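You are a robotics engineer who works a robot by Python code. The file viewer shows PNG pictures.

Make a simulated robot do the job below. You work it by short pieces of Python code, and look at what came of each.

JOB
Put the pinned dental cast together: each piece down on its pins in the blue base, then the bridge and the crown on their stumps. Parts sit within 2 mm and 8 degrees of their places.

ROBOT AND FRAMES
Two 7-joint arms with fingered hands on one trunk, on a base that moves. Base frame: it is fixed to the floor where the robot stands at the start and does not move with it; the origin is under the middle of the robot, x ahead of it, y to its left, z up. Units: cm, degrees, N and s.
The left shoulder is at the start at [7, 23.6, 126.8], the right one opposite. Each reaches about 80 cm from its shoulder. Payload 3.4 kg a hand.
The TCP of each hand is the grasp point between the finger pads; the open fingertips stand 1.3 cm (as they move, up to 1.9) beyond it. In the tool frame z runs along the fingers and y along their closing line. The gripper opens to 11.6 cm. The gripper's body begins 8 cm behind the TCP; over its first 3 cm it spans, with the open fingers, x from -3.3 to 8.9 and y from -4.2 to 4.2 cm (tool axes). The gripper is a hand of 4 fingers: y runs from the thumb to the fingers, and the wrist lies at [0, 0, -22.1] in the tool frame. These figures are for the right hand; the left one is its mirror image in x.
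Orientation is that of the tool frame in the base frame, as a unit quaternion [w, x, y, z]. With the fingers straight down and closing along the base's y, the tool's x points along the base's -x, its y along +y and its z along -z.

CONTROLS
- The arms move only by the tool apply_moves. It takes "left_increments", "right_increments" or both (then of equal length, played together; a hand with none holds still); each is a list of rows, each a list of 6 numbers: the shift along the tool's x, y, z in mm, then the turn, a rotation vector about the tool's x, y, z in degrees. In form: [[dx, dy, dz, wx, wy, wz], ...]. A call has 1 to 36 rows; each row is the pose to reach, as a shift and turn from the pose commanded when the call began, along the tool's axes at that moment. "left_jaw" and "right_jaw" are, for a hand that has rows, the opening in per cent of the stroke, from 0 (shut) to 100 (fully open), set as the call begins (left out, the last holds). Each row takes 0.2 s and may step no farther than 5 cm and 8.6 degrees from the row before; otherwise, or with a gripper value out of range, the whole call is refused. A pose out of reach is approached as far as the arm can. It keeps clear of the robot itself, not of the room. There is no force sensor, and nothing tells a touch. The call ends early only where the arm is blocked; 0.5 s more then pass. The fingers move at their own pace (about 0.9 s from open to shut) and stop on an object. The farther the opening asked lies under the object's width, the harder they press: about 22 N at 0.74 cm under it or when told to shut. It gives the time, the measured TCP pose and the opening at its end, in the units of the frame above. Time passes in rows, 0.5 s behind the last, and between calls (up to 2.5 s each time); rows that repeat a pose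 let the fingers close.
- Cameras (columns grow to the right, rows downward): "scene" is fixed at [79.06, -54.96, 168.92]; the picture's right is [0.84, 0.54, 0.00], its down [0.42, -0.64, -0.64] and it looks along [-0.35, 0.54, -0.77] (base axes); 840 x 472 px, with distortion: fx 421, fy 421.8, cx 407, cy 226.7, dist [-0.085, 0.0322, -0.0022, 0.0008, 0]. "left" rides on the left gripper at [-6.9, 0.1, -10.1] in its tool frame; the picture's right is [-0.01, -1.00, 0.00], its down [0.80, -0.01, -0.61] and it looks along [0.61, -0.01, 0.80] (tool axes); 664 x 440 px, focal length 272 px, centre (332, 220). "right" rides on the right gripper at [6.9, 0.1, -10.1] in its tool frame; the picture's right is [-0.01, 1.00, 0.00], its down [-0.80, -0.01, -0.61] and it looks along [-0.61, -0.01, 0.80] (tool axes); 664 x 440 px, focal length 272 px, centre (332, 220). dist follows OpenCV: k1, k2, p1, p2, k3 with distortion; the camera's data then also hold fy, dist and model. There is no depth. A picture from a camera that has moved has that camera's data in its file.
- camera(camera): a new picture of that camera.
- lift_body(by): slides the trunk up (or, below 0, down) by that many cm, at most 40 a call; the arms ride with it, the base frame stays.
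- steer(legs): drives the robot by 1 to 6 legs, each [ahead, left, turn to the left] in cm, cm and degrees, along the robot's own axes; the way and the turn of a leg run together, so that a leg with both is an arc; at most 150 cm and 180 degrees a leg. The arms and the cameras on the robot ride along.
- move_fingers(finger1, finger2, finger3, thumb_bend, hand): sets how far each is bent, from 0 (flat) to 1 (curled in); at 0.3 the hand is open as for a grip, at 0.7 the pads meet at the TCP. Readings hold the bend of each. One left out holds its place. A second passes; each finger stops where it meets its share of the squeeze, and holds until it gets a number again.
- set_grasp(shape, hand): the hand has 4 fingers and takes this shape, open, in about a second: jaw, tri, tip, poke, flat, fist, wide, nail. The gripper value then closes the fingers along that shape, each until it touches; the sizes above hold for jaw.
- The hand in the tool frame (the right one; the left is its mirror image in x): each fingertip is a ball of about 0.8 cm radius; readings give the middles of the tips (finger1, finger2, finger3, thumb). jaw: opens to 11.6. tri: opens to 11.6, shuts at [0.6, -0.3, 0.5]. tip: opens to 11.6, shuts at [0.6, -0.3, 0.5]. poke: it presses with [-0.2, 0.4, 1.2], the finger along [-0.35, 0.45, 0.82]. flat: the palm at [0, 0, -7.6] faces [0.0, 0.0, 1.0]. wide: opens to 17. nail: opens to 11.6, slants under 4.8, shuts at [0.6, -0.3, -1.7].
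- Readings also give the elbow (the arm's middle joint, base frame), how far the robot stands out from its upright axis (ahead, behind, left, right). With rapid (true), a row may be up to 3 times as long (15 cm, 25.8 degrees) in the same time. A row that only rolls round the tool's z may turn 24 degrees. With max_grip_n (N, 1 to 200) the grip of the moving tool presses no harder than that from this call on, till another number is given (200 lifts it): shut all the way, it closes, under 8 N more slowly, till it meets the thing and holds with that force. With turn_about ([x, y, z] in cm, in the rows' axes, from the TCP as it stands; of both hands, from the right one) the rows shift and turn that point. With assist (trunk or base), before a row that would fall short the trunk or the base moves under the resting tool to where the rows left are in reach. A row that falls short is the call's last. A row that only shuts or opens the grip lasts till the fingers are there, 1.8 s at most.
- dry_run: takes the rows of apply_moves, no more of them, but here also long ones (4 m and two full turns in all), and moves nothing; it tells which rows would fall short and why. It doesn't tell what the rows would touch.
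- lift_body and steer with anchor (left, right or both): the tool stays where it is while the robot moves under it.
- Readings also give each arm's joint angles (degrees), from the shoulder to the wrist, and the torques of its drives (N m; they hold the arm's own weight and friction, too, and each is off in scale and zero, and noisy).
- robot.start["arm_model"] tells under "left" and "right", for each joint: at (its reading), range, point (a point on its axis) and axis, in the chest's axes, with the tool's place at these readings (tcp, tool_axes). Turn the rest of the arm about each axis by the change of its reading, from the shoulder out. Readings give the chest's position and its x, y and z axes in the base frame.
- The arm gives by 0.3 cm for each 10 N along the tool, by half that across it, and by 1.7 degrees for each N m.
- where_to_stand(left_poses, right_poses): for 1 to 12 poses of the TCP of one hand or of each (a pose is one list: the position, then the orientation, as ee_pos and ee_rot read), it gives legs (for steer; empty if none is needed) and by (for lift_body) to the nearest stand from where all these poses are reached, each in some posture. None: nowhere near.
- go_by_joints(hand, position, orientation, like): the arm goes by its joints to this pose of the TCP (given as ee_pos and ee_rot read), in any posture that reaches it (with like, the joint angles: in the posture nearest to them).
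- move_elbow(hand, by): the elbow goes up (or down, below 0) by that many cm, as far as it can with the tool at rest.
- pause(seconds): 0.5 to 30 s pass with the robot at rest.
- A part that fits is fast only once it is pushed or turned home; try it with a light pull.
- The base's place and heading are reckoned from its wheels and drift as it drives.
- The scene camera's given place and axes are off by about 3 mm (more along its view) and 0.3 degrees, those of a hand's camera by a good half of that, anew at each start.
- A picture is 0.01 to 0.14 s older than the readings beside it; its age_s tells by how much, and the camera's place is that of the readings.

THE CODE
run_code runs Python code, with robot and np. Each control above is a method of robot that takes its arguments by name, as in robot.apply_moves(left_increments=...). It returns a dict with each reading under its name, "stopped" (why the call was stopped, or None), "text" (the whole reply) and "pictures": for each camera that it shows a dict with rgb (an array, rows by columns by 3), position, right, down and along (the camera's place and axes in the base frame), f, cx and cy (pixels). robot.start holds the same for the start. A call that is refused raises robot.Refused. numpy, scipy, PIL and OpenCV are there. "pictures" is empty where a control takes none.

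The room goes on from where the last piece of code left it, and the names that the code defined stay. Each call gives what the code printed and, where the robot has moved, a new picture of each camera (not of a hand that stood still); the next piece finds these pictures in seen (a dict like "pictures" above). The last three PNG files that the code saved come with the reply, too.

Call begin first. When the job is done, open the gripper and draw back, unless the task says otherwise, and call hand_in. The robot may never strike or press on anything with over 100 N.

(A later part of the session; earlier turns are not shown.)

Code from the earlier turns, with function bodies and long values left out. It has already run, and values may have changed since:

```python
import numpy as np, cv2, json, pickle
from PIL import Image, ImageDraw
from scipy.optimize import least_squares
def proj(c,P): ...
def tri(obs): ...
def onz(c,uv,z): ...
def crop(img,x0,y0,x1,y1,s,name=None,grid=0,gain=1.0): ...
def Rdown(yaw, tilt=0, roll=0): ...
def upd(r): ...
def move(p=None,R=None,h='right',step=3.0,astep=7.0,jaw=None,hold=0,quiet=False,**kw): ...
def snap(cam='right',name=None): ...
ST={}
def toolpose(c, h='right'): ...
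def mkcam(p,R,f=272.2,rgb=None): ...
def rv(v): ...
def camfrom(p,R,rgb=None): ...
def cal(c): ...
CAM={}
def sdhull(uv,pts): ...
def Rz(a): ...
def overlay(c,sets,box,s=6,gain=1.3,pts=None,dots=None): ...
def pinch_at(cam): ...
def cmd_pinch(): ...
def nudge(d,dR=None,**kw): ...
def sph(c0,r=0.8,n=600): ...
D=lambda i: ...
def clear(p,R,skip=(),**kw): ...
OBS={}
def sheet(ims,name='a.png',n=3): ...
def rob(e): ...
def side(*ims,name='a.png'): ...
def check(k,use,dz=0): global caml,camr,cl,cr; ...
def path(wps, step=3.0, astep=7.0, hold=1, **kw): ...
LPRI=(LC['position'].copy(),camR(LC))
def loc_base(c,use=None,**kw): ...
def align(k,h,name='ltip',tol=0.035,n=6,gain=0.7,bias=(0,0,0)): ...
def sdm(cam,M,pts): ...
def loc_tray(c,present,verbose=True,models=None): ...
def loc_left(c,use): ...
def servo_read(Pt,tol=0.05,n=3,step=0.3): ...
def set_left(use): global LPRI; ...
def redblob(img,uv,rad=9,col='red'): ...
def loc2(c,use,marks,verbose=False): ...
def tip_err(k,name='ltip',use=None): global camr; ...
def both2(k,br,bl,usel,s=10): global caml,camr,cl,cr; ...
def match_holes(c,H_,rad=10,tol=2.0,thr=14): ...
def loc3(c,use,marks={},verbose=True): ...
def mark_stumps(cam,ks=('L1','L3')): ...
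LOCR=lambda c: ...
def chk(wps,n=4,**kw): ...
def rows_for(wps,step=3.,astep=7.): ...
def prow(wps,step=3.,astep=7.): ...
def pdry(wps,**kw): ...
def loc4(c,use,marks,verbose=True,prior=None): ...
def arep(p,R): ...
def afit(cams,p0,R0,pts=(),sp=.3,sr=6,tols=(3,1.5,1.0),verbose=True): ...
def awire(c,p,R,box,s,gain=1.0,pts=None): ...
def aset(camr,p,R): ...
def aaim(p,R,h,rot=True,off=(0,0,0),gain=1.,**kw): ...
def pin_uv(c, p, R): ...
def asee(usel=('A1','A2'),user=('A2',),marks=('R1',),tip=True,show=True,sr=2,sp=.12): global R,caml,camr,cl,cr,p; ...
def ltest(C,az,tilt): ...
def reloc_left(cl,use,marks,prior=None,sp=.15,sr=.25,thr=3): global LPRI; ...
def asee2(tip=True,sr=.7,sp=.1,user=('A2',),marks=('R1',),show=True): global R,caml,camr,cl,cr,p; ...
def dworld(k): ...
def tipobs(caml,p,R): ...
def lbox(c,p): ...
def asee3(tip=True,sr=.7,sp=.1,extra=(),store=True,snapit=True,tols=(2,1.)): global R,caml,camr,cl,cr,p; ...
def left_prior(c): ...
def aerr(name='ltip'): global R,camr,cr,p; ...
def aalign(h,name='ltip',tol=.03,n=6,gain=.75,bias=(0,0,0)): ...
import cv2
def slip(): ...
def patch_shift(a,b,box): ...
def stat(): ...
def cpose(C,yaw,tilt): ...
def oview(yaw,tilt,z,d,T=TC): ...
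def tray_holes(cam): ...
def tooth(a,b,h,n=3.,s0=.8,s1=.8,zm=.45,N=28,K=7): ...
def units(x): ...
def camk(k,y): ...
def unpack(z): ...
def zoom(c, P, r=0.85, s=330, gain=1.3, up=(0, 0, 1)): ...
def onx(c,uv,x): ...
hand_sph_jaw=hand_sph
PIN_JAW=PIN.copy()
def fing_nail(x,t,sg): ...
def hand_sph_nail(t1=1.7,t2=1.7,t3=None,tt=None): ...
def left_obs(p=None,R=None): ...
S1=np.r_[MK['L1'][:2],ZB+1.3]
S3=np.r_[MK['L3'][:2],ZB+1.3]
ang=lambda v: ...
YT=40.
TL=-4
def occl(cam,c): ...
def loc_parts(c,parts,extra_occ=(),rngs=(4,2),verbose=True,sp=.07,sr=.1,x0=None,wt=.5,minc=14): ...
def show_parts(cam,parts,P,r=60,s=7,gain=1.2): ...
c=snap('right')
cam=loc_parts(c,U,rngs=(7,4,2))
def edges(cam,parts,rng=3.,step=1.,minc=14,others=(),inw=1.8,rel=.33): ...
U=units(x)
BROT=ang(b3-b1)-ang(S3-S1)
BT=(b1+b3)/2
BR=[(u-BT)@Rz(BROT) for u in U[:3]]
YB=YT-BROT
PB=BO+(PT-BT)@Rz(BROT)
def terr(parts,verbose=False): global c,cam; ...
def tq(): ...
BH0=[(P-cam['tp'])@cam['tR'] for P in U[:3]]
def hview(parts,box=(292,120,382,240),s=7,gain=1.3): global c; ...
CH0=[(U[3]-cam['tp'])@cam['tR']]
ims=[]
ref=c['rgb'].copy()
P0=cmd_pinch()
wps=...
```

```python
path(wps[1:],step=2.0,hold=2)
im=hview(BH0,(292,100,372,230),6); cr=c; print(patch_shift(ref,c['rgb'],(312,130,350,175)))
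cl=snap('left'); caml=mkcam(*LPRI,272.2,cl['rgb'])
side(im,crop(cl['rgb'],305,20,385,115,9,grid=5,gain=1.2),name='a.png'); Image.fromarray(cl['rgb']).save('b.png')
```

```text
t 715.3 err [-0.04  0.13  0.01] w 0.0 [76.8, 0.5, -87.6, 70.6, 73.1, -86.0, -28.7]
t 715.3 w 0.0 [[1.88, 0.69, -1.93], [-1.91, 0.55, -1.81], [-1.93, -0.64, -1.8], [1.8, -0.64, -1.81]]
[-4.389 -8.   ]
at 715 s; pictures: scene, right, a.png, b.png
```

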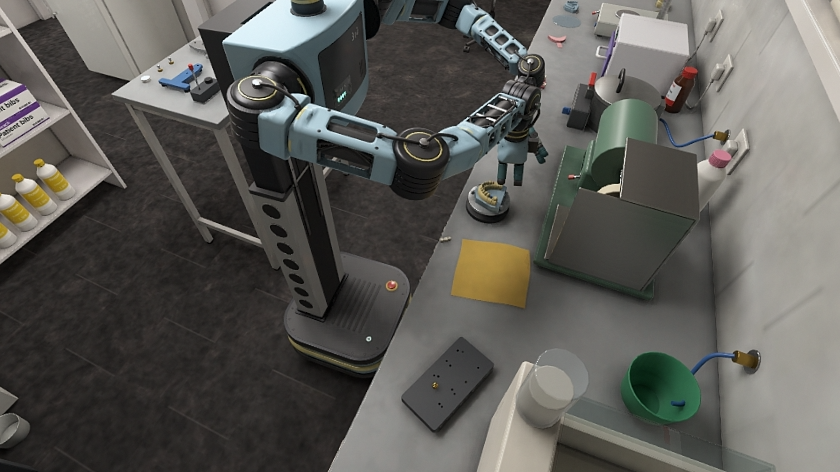

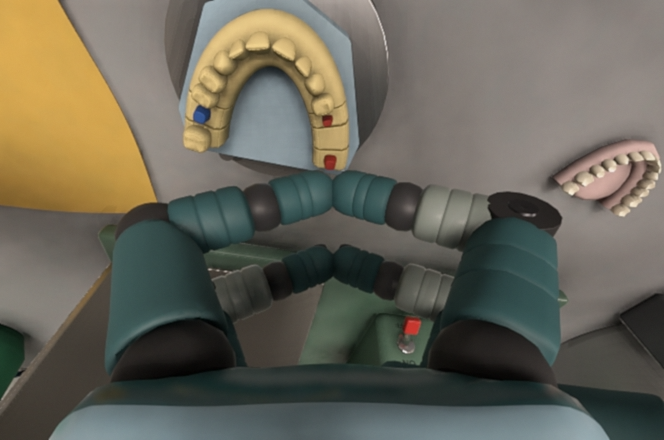

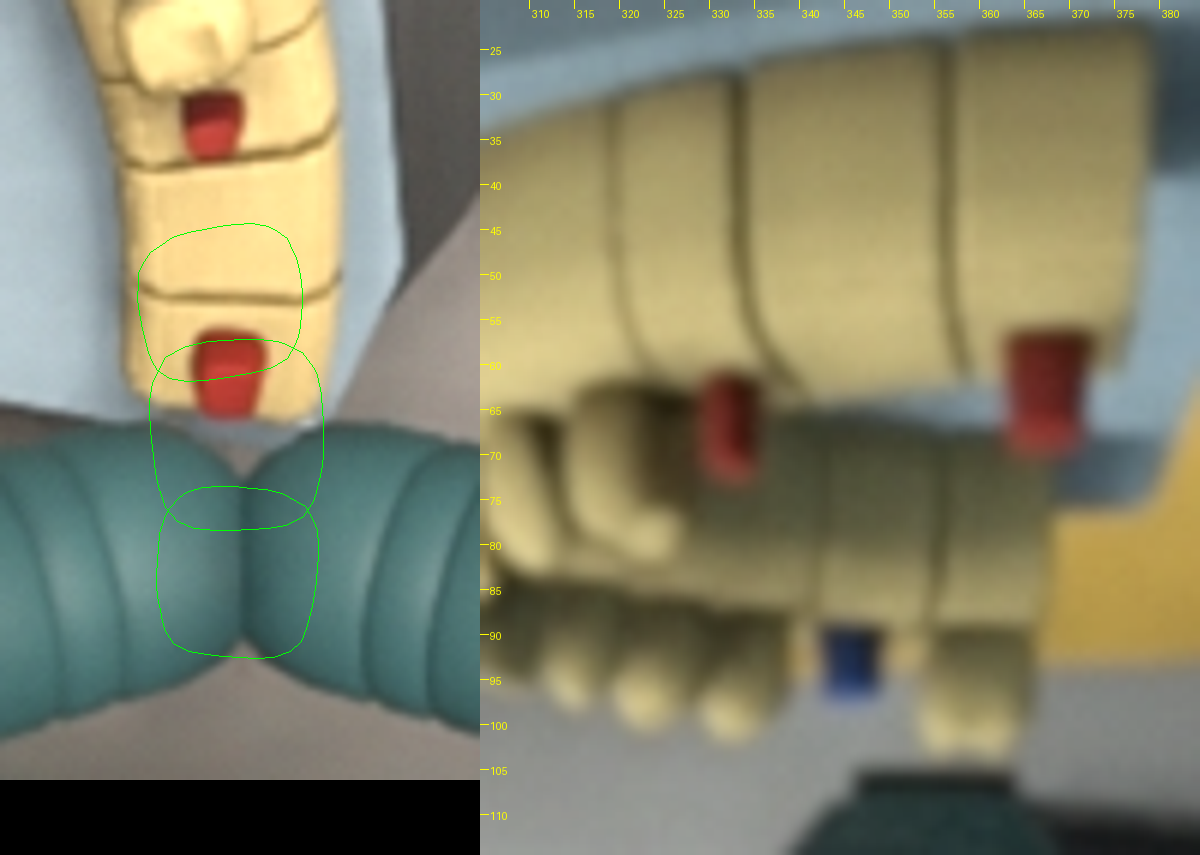

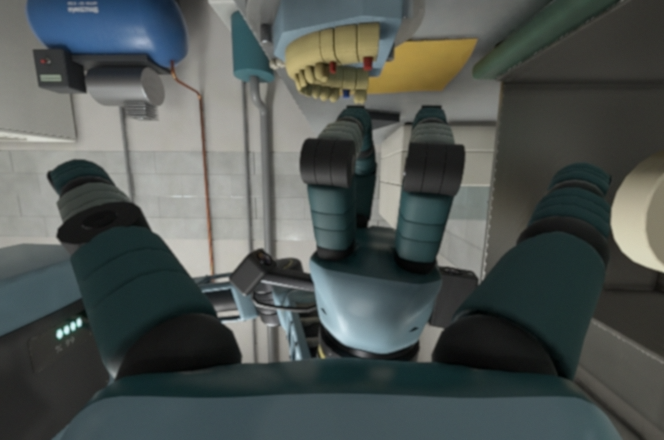

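```python
cs_=seen['scene']; print([k for k in cs_ if k!='rgb'])
crop(cs_['rgb'],415,205,495,275,12,grid=10,gain=1.2).save('a.png')
def scene_ray(uv):
    K=np.array([[421,0,407],[0,421.8,226.7],[0,0,1.]]); n=cv2.undistortPoints(np.array([[uv]],float),K,np.array([-0.085,0.0322,-0.0022,0.0008,0]))[0,0]
    return np.array(cs_['right'])*n[0]+np.array(cs_['down'])*n[1]+np.array(cs_['along'])
def scene_z(uv,z): d=scene_ray(uv); p=np.array(cs_['position']); return p+d*(z-p[2])/d[2]
for uv,z in(((445,239),90.4),((440,238),90.05),((430,260),90.05),((452,213),90.05),((436,385),92.4)): print(uv,scene_z(uv,z).round(1))
```

```text
['position', 'right', 'down', 'along', 'f', 'cx', 'cy', 'fy', 'dist', 'model', 'age_s']
(445, 239) [52.9  2.  90.4]
(440, 238) [51.7  1.8 90. ]
(430, 260) [53. -5. 90.]
(452, 213) [50.2 10.4 90. ]
(436, 385) [ 69.1 -29.8  92.4]
at 715 s; pictures: a.png
```

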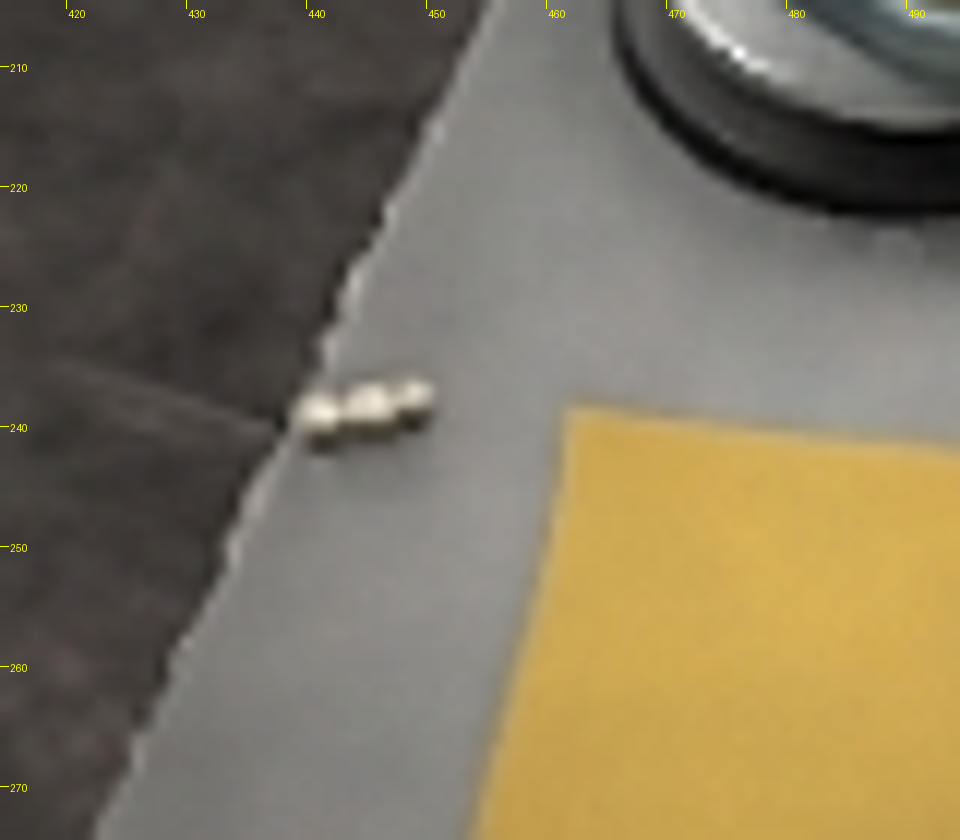

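```python
path([(PB+[0,-3,4.5],Rdown(YB,TL)),(np.array([57,2,102.]),Rdown(25,-8))],hold=0)
move(jaw=30,hold=1,quiet=True,max_grip_n=200); upd(robot.set_grasp(shape='jaw',hand='right')); move(jaw=22,hold=4,quiet=True)
hand_sph=hand_sph_jaw; PIN=PIN_JAW.copy()
TB=np.array([52.5,1.5,90.4])
V2={'f0':(TB+[1.0,.5,4.2],Rdown(30,-15)),'f1':(TB+[.5,-.7,3.6],Rdown(-40,-30)),'f2':(TB+[-.3,-.7,3.6],Rdown(-110,-15))}
for k,(P,R) in V2.items(): print(k,clear(P-R@PIN,R,t1=2.1,t2=2.1))
path([V2['f0']],hold=2); CAM['f0']=snap('right'); c_=cal(CAM['f0']); u=proj(c_,TB)[0].astype(int); crop(c_['rgb'],u[0]-60,max(0,u[1]-60),u[0]+60,max(0,u[1]-60)+120,7,grid=10).save('a.png')
```

```text
t 717.4 err [ 0.1  -0.18 -0.11] w 0.0 [77.2, 39.5, -86.3, 113.2, 71.9, -85.9, -27.6]
f0 {}
f1 {}
f2 {}
t 723.4 err [-0.07  0.05  0.19] w 2.64 [72.1, 42.4, -93.7, 123.7, 56.1, -78.8, -21.7]
at 723 s; pictures: scene, right, a.png
```

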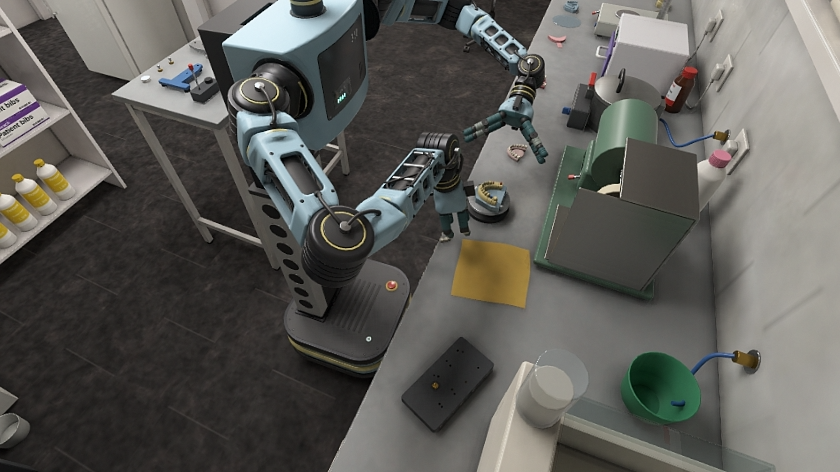

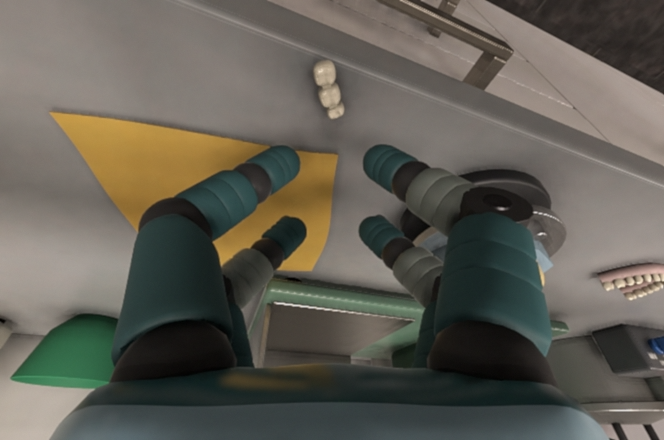

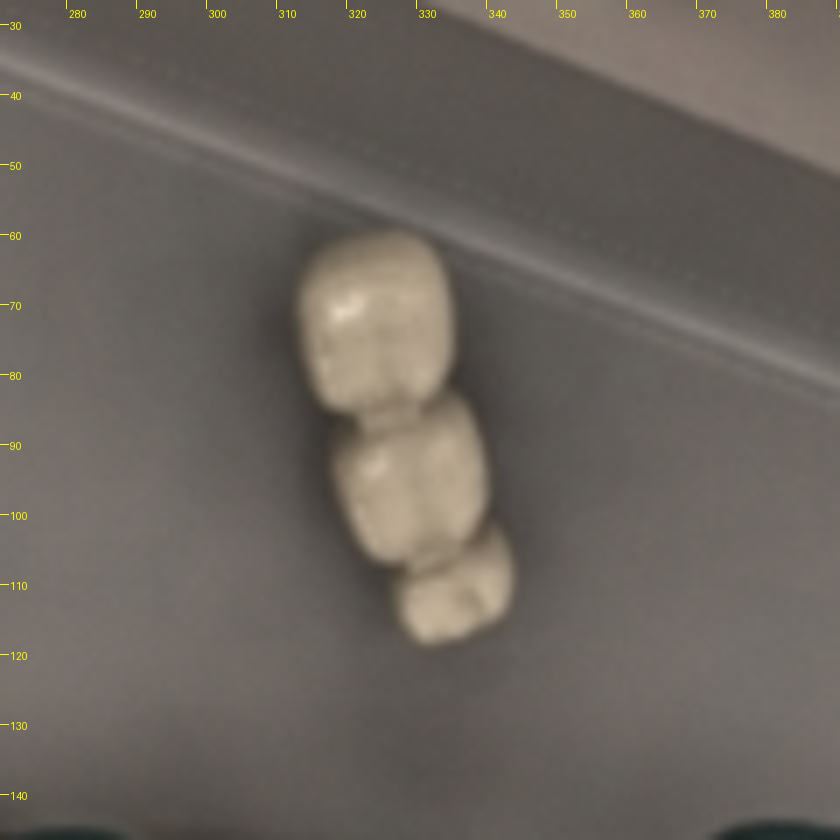

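```python
V2['f2']=(TB+[-.3,-.3,3.4],Rdown(-125,-10))
for k in('f1','f2'): path([V2[k]],hold=2); CAM[k]=snap('right')
FK=['f0','f1','f2']
def bparts(p,R): return [P@R.T+p for P in BR]
c0=cal(CAM['f0']); q3=onz(c0,np.array([324,75.]),90.55); q1=onz(c0,np.array([335.5,111.]),90.6); print(q3,q1)
w=np.r_[(q1[:2]+q3[:2])/2,90.05,ang(q3-q1)-ang(S3-S1),np.zeros(18)]
def fc(w): return [camfrom(toolpose(CAM[k])[0]+w[4+6*i:7+6*i],rv(w[7+6*i:10+6*i])@toolpose(CAM[k])[1],CAM[k]['rgb']) for i,k in enumerate(FK)]
for rng in(7,4,2):
    W=bparts(w[:3],Rz(w[3])); E=[[edges(c_,[P],rng,1.,others=W[:i]+W[i+1:]) for i,P in enumerate(W)] for c_ in fc(w)]
    def f(w):
        W=bparts(w[:3],Rz(w[3])); y=w[4:].reshape(-1,6)
        return np.concatenate([.5*rob(sdhull(proj(c_,P),e)[0]/.35) for c_,Ec in zip(fc(w),E) for P,e in zip(W,Ec) if len(e)]+[(y[:,:3]/.07).ravel(),(y[:,3:]/.1).ravel(),[(w[2]-90.05)/.08]])
    s=least_squares(f,w,x_scale=.1,max_nfev=15); w=s.x; print(w[:4].round(3),s.cost,len(s.fun))
W=bparts(w[:3],Rz(w[3])); print(w[4:].reshape(-1,6).round(2))
sheet([np.array(show_parts(c_,W,w[:3],r=58,s=4)) for c_ in fc(w)],'a.png',3)
print('edge',[onz(fc(w)[0],np.array(uv),w[2]-.1).round(2) for uv in((272,36.),(330,58.),(388,81.))])
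```

```text
t 726.6 err [-0.03  0.05 -0.  ] w 2.64 [69.6, 25.3, -97.4, 116.7, 49.5, -109.5, 55.2]
t 729.7 err [-0.02  0.01 -0.02] w 2.64 [68.5, 36.0, -88.2, 113.2, 75.3, -95.0, 126.3]
[52.119  0.859 90.55 ] [53.405  2.223 90.6  ]
[  52.903    1.452   89.711 -159.796] 163.48567360992058 480
[  52.889    1.44    89.726 -159.765] 133.5773471425207 455
[  52.904    1.447   89.712 -159.742] 97.93346335219312 435
[[-0.01 -0.15  0.03 -0.03  0.01 -0.  ]
 [-0.14 -0.01  0.01 -0.01  0.03  0.01]
 [ 0.15  0.17  0.22  0.04 -0.02  0.01]]
edge [array([52.15, -1.97, 89.61]), array([51.66,  0.77, 89.61]), array([51.16,  3.89, 89.61])]
at 730 s; pictures: scene, right, a.png
```

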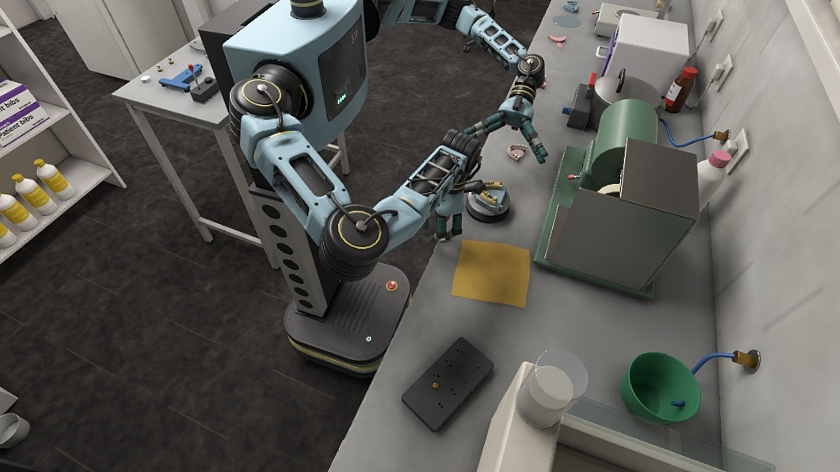

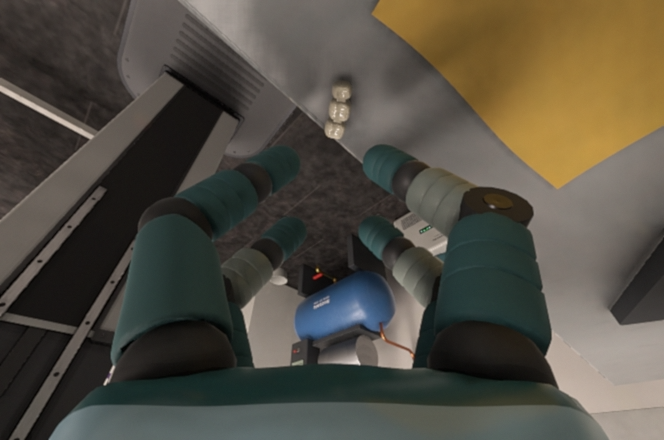

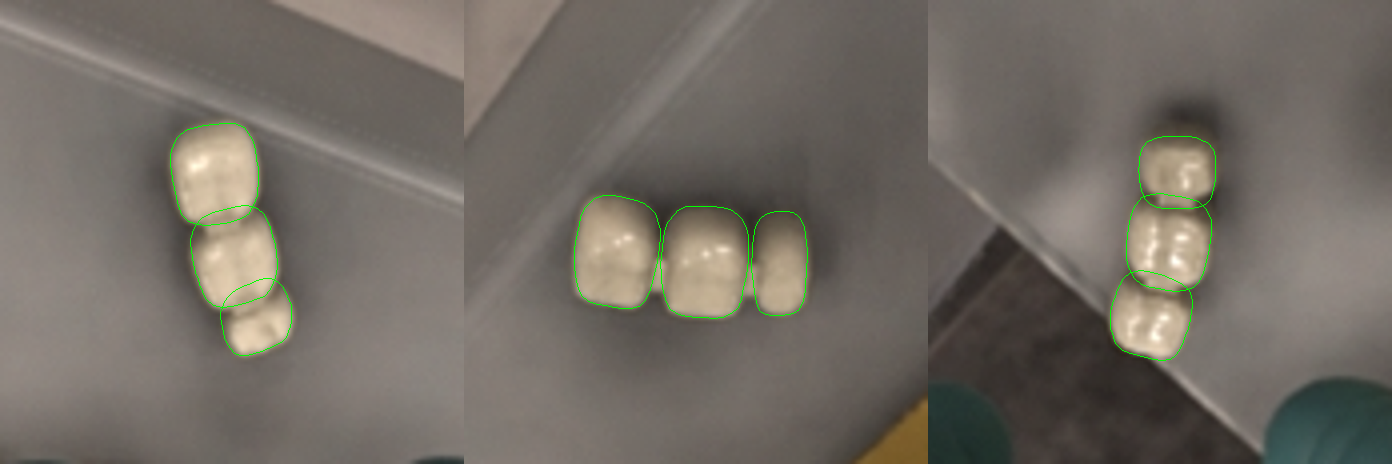

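```python
for rng in(3,2):
    W=bparts(w[:3],Rz(w[3])); E=[[edges(c_,[P],rng,1.,others=W[:i]+W[i+1:]) for i,P in enumerate(W)] for c_ in fc(w)]
    def f(w):
        W=bparts(w[:3],Rz(w[3])); y=w[4:].reshape(-1,6)
        return np.concatenate([.5*rob(sdhull(proj(c_,P),e)[0]/.35) for c_,Ec in zip(fc(w),E) for P,e in zip(W,Ec) if len(e)]+[(y[:,:3]/.07).ravel(),(y[:,3:]/.1).ravel()])
    s=least_squares(f,w,x_scale=.1,max_nfev=25); w=s.x; print(w[:4].round(3),s.cost,len(s.fun))
print(w[4:].reshape(-1,6).round(2))
ims=[]
for c_ in fc(w):
    u=proj(c_,np.array([56.,4,89.8]))[0].astype(int); print(u); ims.append(np.array(crop(c_['rgb'],max(0,u[0]-30),max(0,u[1]-30),max(0,u[0]-30)+60,max(0,u[1]-30)+60,7,grid=5)))
sheet(ims,'a.png',3); Image.fromarray(CAM['f1']['rgb']).save('b.png')
```

```text
[  52.916    1.44    89.574 -159.666] 97.05929617179164 440
[  52.935    1.473   89.638 -159.834] 68.30433064447074 428
[[ 0.01 -0.13 -0.01 -0.02  0.   -0.02]
 [-0.12  0.02 -0.04 -0.    0.03  0.01]
 [ 0.12  0.11  0.05  0.03 -0.02  0.02]]
[341 151]
[420  95]
[363  15]
at 730 s; pictures: a.png, b.png
```

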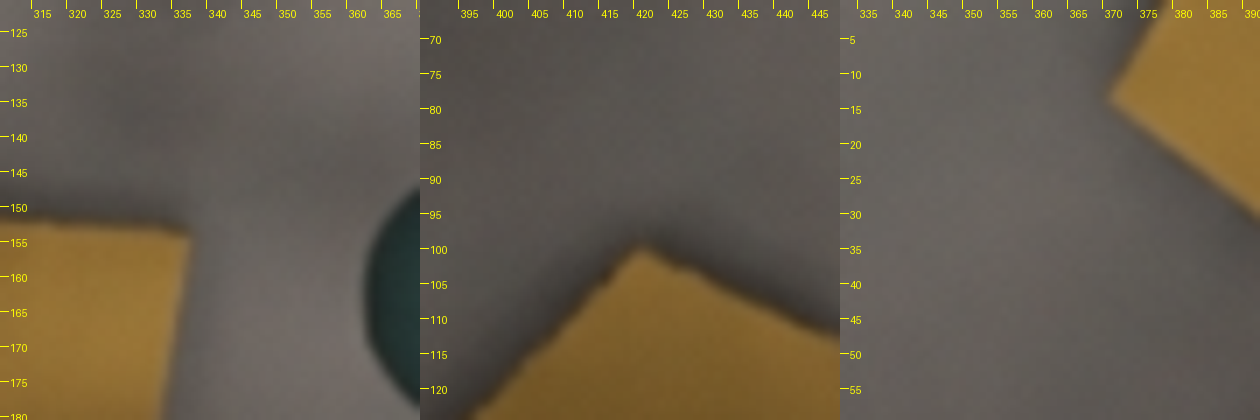

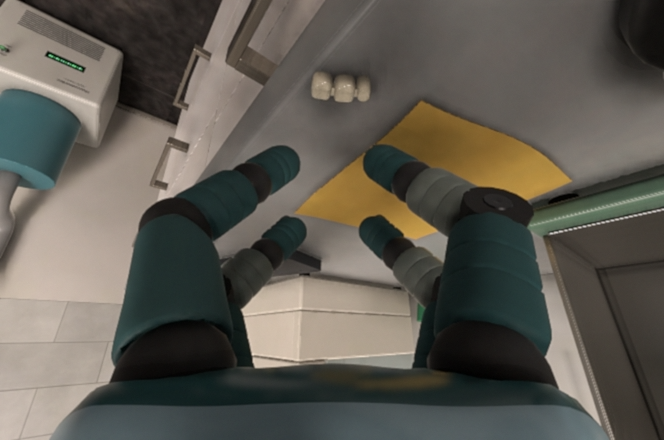

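```python
cf=fc(w); print(tri(list(zip(cf,[np.array([337.8,153.8]),np.array([421.3,94.2]),np.array([371,13.5])]))))
print(tri(list(zip(cf,[np.array([49.5,111.5]),np.array([295.5,215]),np.array([558,188.5])]))))
print(tri(list(zip(cf[:2],[np.array([313,271.]),np.array([572,180.5])]))))
BP=w[:3].copy(); BRot=w[3]; W=bparts(BP,Rz(BRot))
cen=lambda P: np.r_[P[:,:2].mean(0),P[:,2].min()]
b3,b2,b1=[cen(P) for P in W]; print(b1,b2,b3,ang(b3-b1),ang(b3-b2),ang(b2-b1))
```

```text
(array([56.282,  3.936, 89.616]), [1.8, 2.65, 2.25])
(array([ 61.566, -11.302,  89.981]), [2.32, 1.28, 0.49])
(array([71.056,  9.443, 90.022]), [0.6, 0.9])
[53.613  2.148 89.638] [53.026  1.49  89.638] [52.258  0.798 89.638] -135.0983900994929 -137.98274103354032 -131.71507101469408
at 730 s; pictures: none, as the robot has not moved
```

```python
def fing_jaw(x,t,sg):
    a=np.array([x,t,.52]); b=np.array([x,t+.95,-1.2]); c=np.array([x,t+2.4,-3.8]); d=np.array([x,2.5,-9.])
    S=np.array([np.r_[a+(b-a)*u,.8] for u in np.linspace(0,1,7)]+[np.r_[b+(c-b)*u,.8+.2*u] for u in np.linspace(0,1,7)]+[np.r_[c+(d-c)*u,1.15] for u in np.linspace(0,1,7)]); S[:,1]*=sg; return S
FING=fing_jaw
def occl(cam,c):
    out=[]
    for tp in c['right_tips']:
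        S=FING(np.sign(tp[0])*1.9,abs(tp[1]),np.sign(tp[1])); S[:,2]+=tp[2]-S[0,2]
        for i,j in((0,6),(7,13),(14,18)): out.append(np.vstack([sph(S[k,:3],S[k,3]+.06,40) for k in(i,j)])@cam['tR'].T+cam['tp'])
    return out
YT=-136.5; TL=-2; PT=b2+.42*(b3-b2)+[0,0,1.0]
path([(PT+[0,0,2.5],Rdown(YT,TL))],hold=2,step=1.5)
c=snap('right'); cam=loc_parts(c,W,rngs=(7,4,2),sp=.12); e=pinch_at(cam)-PT; print(e)
def terr(parts,verbose=False,rngs=(5,2),sp=.12):
    global c,cam
    c=snap('right'); cam=loc_parts(c,parts,verbose=verbose,rngs=rngs,sp=sp); return pinch_at(cam)-PT
for h in(1.3,.55):
    nudge(-e+[0,0,h],step=.4,hold=2,quiet=True); e=terr(W,True); print(e.round(3),'read',(pinch_at(cal(c))-PT).round(3),c['right_tips'][[0,3]].tolist())
show_parts(cam,W,b2).save('a.png')
```

```text
t 730.9 err [0.03 0.02 0.13] w 2.64 [65.2, 41.2, -87.0, 118.9, 68.7, -88.6, 137.7]
loc [44, 37, 40] [ 0.22  0.1   0.22  0.02 -0.01  0.04] rms 0.81
[0.265 0.144 2.841]
loc [51, 47, 38] [ 0.06  0.06 -0.13  0.01 -0.01 -0.02] rms 0.65
[-0.264 -0.123  0.77 ] read [-0.32  -0.188  0.899] [[1.97, 2.12, 0.44], [1.87, -2.09, 0.48]]
loc [48, 41, 36] [ 0.11  0.02 -0.06  0.01 -0.01  0.  ] rms 0.72
[0.09  0.025 0.688] read [-0.025  0.005  0.752] [[1.97, 2.12, 0.44], [1.87, -2.09, 0.48]]
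at 733 s; pictures: scene, right, a.png
```

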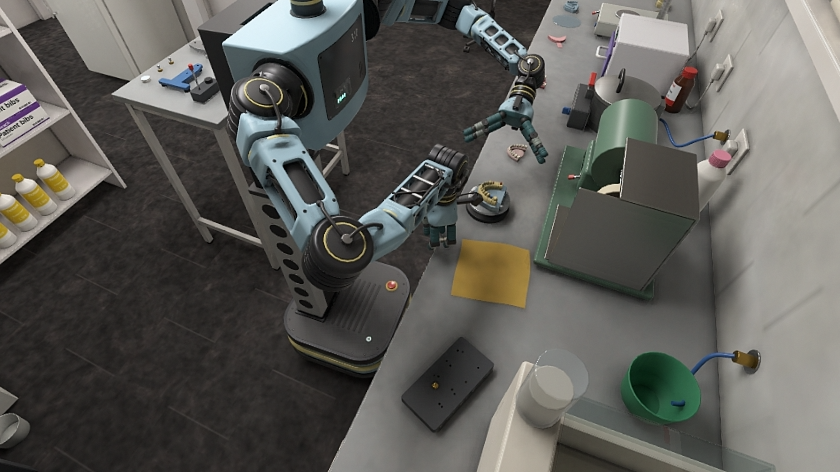

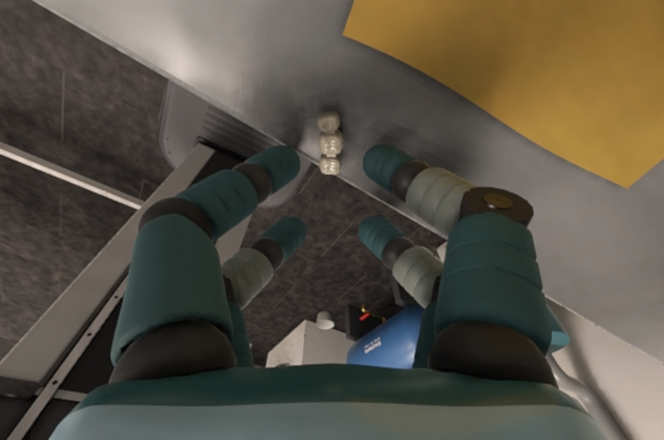

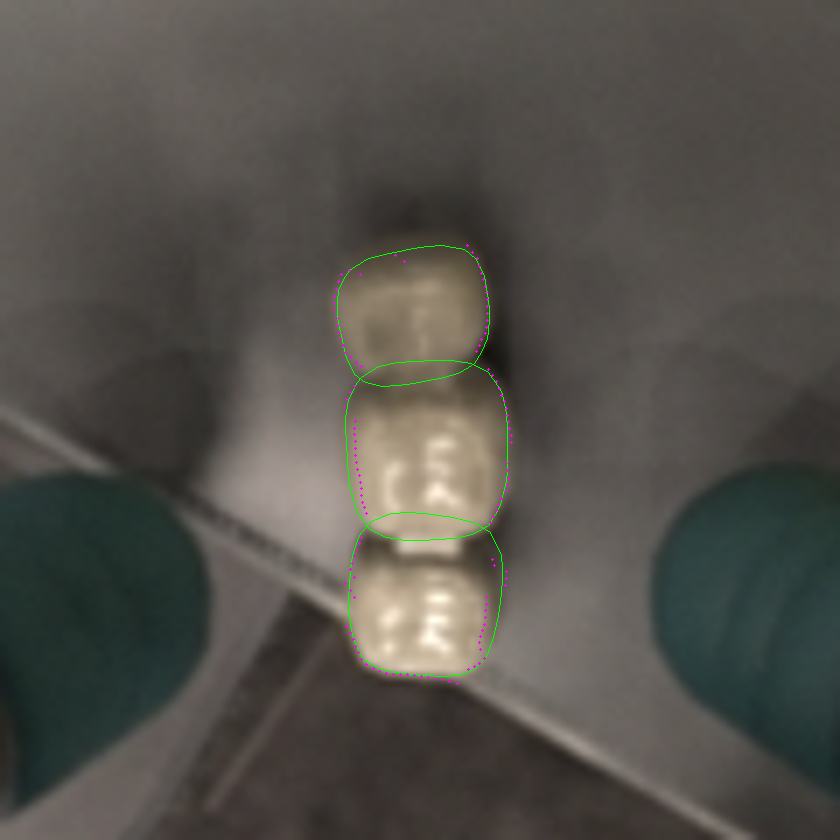

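```python
move(jaw=15,hold=4,quiet=True); e=terr(W); t0=c['right_tips'].copy(); print(e,t0.tolist(),tq())
for i in range(8):
    er=pinch_at(cal(c))-PT+[.08,.05,0]
    nudge([-.3*er[0],-.3*er[1],-.13],step=.13,hold=2,quiet=True); e=terr(W,sp=.07); dt=c['right_tips']-t0
    print(e.round(2),'cmd',(cmd_pinch()-PT).round(2),'read',(pinch_at(cal(c))-PT).round(2),'dtips',dt[[0,3],1:].round(2).tolist(),tq()[:4])
    if np.abs(dt[[0,3],1:]).max()>.06 or (cmd_pinch()-PT)[2]<-.2: break
show_parts(cam,W,b2,r=75,s=6).save('a.png')
```

```text
[0.073 0.001 0.617] [[1.95, 1.59, 0.57], [-1.88, 1.73, 0.53], [-1.91, -1.54, 0.38], [1.89, -1.68, 0.48]] [ 9.43  0.32  5.54  2.27 -0.04  0.    0.02]
[0.13 0.06 0.68] cmd [-0.02 -0.04  0.61] read [-0.02  0.03  0.7 ] dtips [[0.0, 0.0], [0.0, 0.0]] [9.34 0.19 5.44 2.17]
[-0.01 -0.02  0.34] cmd [-0.04 -0.06  0.48] read [-0.09  0.02  0.49] dtips [[0.0, 0.0], [0.0, 0.0]] [ 8.92 -0.02  5.58  1.72]
[ 0.09 -0.05  0.32] cmd [-0.03 -0.08  0.35] read [ 0.06 -0.02  0.35] dtips [[0.0, 0.0], [0.0, 0.0]] [9.25 0.69 5.53 2.16]
[-0.05 -0.09  0.07] cmd [-0.08 -0.09  0.22] read [-0.1  -0.04  0.16] dtips [[0.09, -0.13], [0.09, 0.0]] [7.89 0.06 4.38 1.74]
at 739 s; pictures: scene, right, a.png
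```

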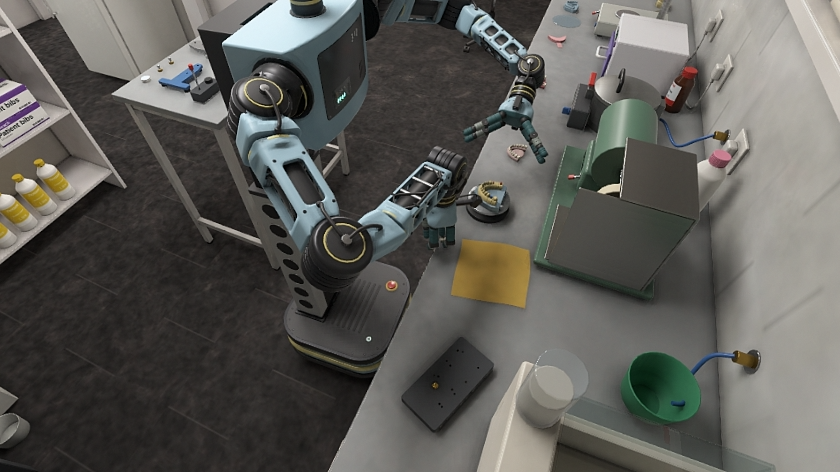

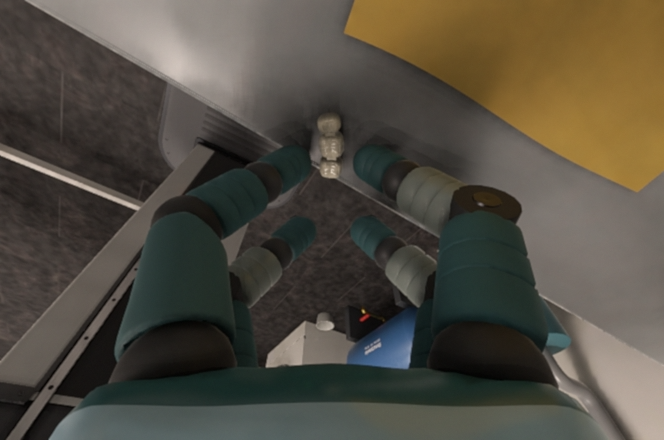

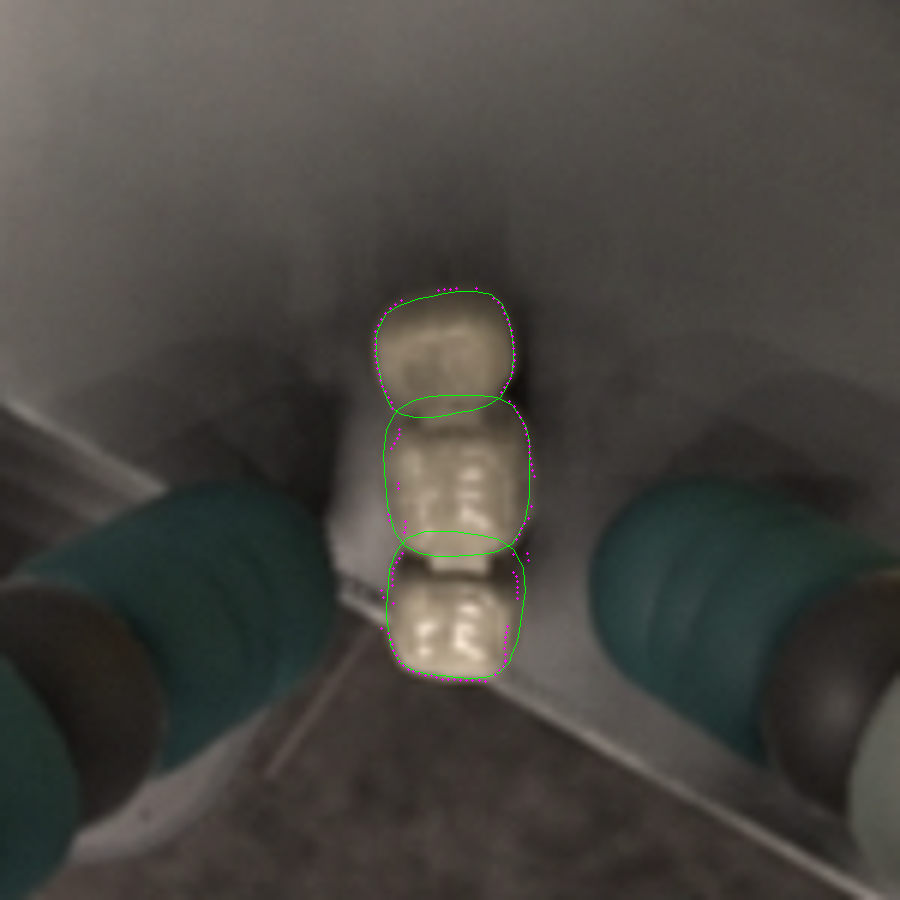

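```python
nudge(-.07*cam['tR'][:,1]+[0,0,.03],step=.1,hold=2,quiet=True); e=terr(W,sp=.07); print(e,c['right_tips'][[0,3]].tolist())
BH0=[(P-cam['tp'])@cam['tR'] for P in W]
move(jaw=0,hold=7,max_grip_n=6)
hview(BH0,(292,100,372,200),8,1.5).save('a.png'); ref=c['rgb'].copy(); print(tq())
```

```text
[-0.05   0.046  0.175] [[1.85, 1.75, 0.38], [1.89, -1.67, 0.42]]
right t 741.6 at [51.23 -0.11 91.37] err [ 0.01  0.03 -0.1 ] rot err [0.02 0.1  0.04] w 0.27
t 741.6 w 0.27 [[1.94, 0.98, 0.4], [-1.88, 0.57, 0.42], [-1.94, -0.58, 0.41], [1.92, -0.81, 0.4]]
[8.85 0.42 4.72 2.26 0.09 0.06 0.02]
at 742 s; pictures: scene, right, a.png
```

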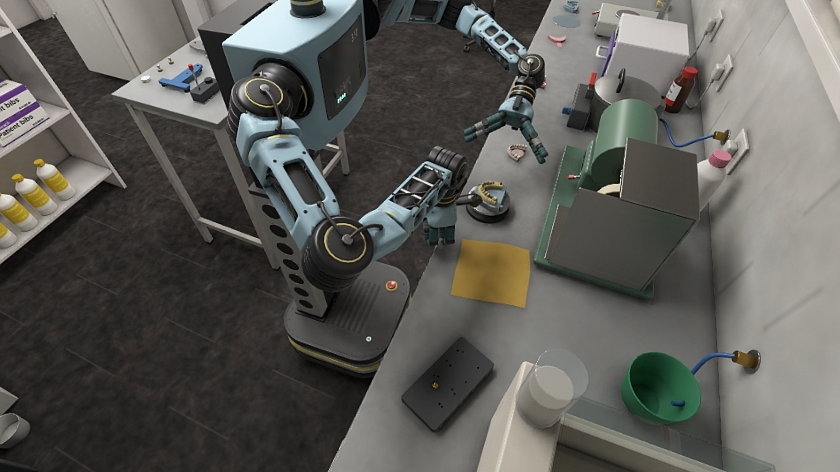

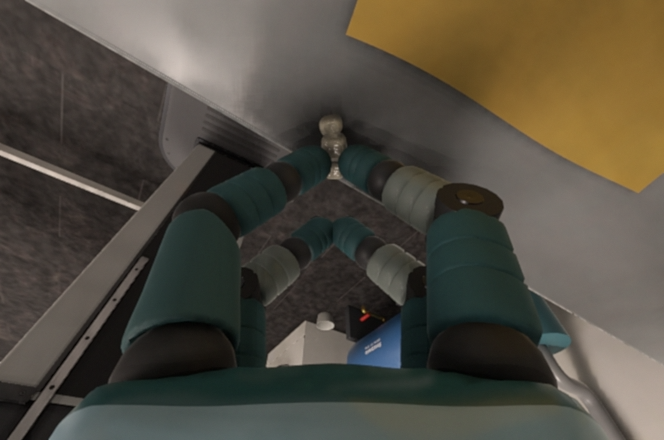

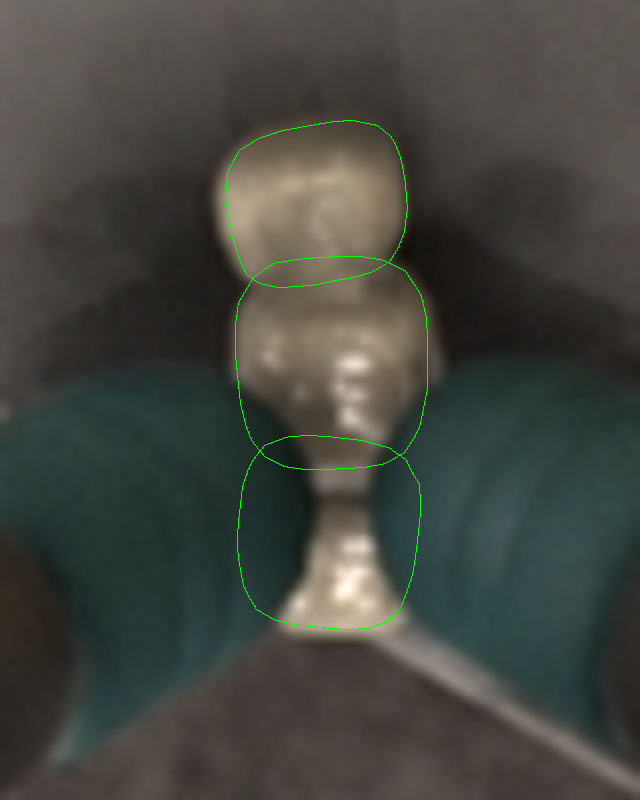

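```python
def creep(tag=''):
    global c
    c=snap('right'); s1=patch_shift(ref,c['rgb'],(324,122,342,150)); t=c['right_tips']; print(tag,'t',round(ST['time'],1),'shift',s1.round(2),'half',round((t[0,1]-t[3,1])/2,3),'z',t[[0,3],2],'pos',cmd_pinch().round(2)); return s1,(t[0,1]-t[3,1])/2
ims=[np.array(crop(ref,307,105,357,190,7,gain=1.5))]
nudge([0,0,.3],step=.1,hold=1,quiet=True); creep('lift'); ims.append(np.array(crop(c['rgb'],307,105,357,190,7,gain=1.5)))
for i in range(2):
    nudge([1.25,.1,0],step=.2,hold=1,quiet=True); s1,hf=creep('slide'); ims.append(np.array(crop(c['rgb'],307,105,357,190,7,gain=1.5)))
    if np.abs(s1).max()>4 or hf<.78: break
Image.fromarray(np.hstack(ims)).save('a.png')
```

```text
lift t 742.9 shift [-0.13 -3.53] half 0.48 z [0.26 0.32] pos [52.58  1.16 91.19]
slide t 744.8 shift [-0.61 -3.28] half 0.495 z [0.23 0.32] pos [53.83  1.26 91.19]
at 745 s; pictures: scene, right, a.png
```

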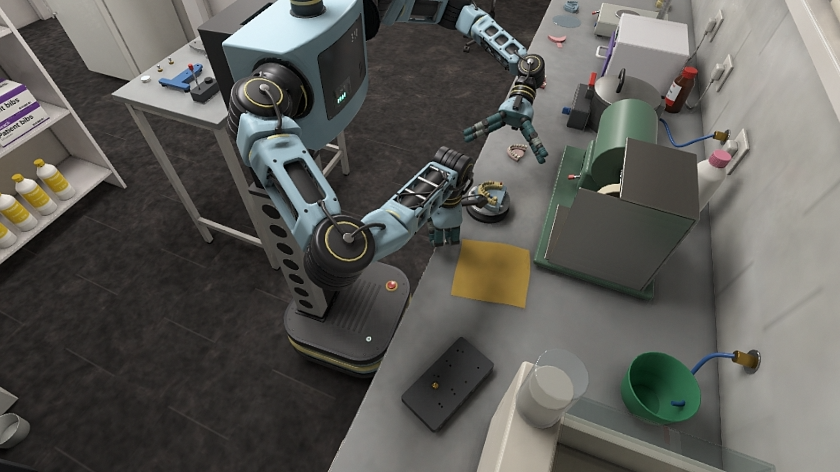

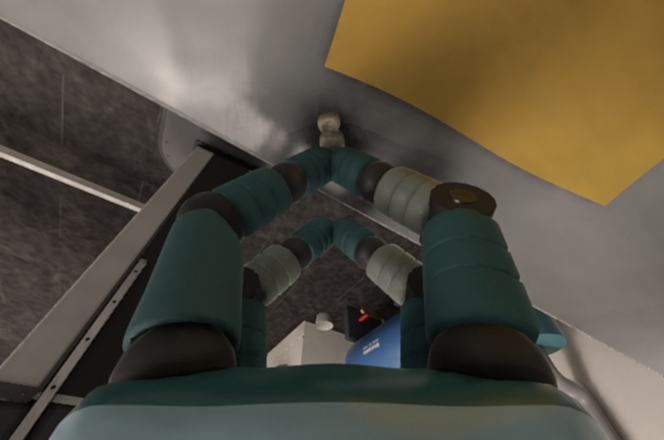

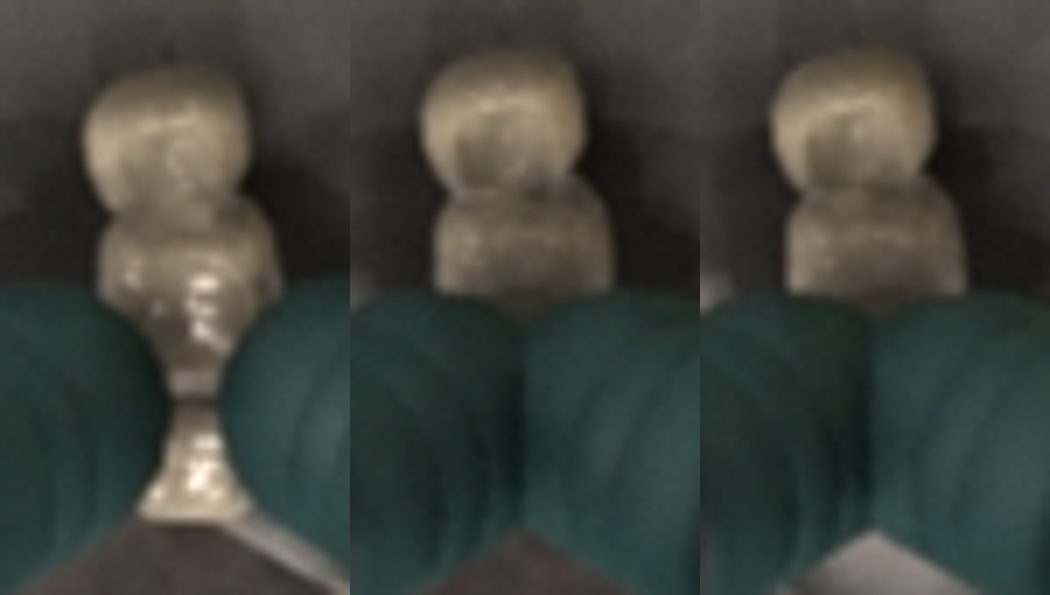

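```python
ref=c['rgb'].copy(); ims=[]
for i in range(2):
    nudge([.65,-.85,0],step=.2,hold=1,quiet=True); s1,hf=creep('slide'); ims.append(np.array(crop(c['rgb'],297,95,367,190,7,gain=1.5)))
    if np.abs(s1).max()>4: break
Image.fromarray(np.hstack(ims)).save('a.png')
```

```text
slide t 746.3 shift [-0.13 -0.33] half 0.495 z [0.23 0.32] pos [54.48  0.41 91.19]
slide t 748.4 shift [-1.26 -0.49] half 0.495 z [0.23 0.32] pos [55.13 -0.44 91.19]
at 748 s; pictures: scene, right, a.png
```

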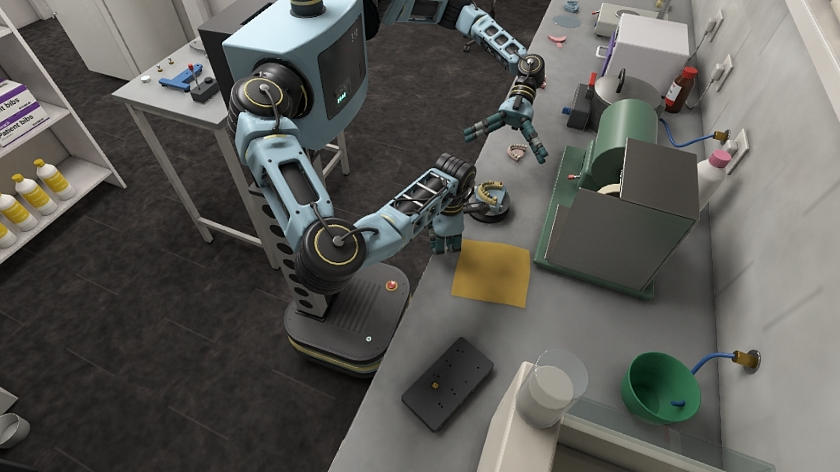

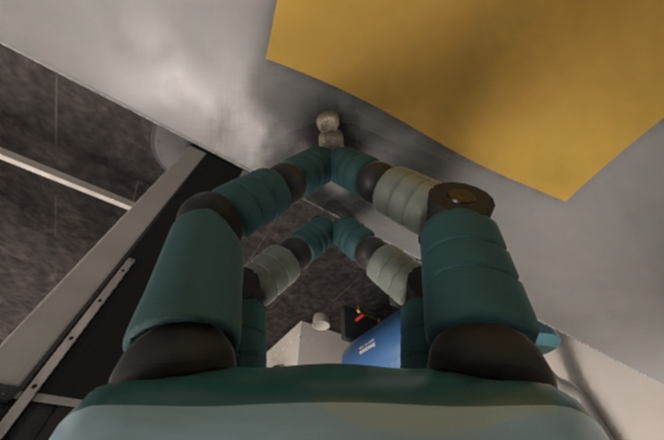

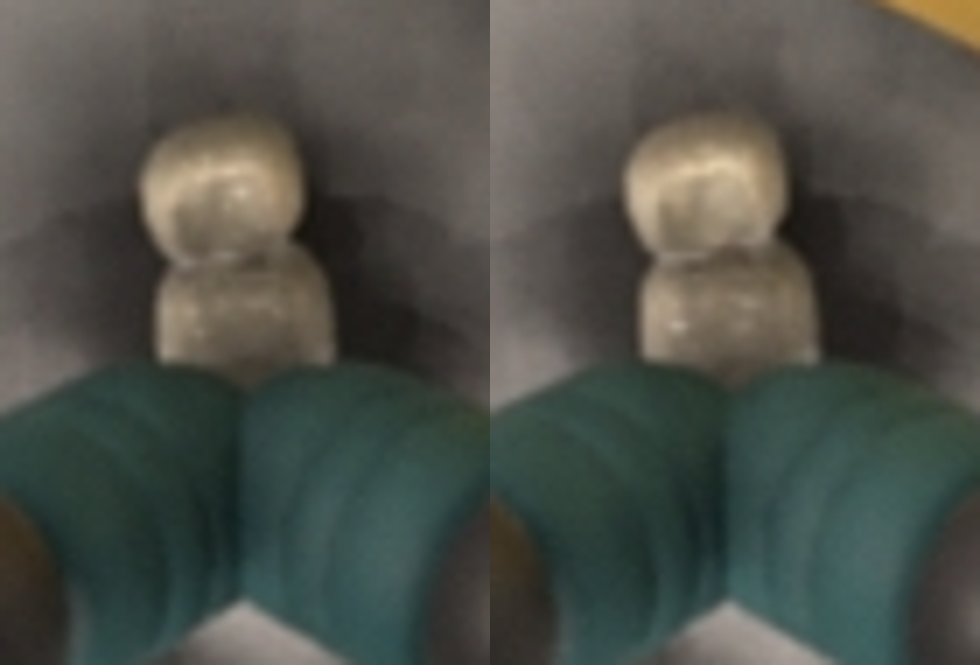

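```python
ref=c['rgb'].copy(); ims=[np.array(crop(c['rgb'],297,95,367,190,5,gain=1.5))]
for i in range(2):
    nudge([.1,-.3,0],Rz(28),step=.2,astep=3.5,hold=1,quiet=True); s1,hf=creep('turn'); ims.append(np.array(crop(c['rgb'],297,95,367,190,5,gain=1.5))); ref=c['rgb'].copy()
    if np.abs(s1).max()>5: break
else:
    nudge([0,0,.4],step=.1,hold=1,quiet=True); creep('lift'); ims.append(np.array(crop(c['rgb'],297,95,367,190,5,gain=1.5)))
Image.fromarray(np.hstack(ims)).save('a.png')
```

```text
turn t 750.5 shift [ 1.47 -0.39] half 0.495 z [0.23 0.32] pos [55.23 -0.74 91.19]
turn t 752.6 shift [-0.48 -0.36] half 0.495 z [0.23 0.32] pos [55.33 -1.04 91.19]
lift t 754.0 shift [-0.05 -3.12] half 0.46 z [0.32 0.3 ] pos [55.33 -1.04 91.59]
at 754 s; pictures: scene, right, a.png
```

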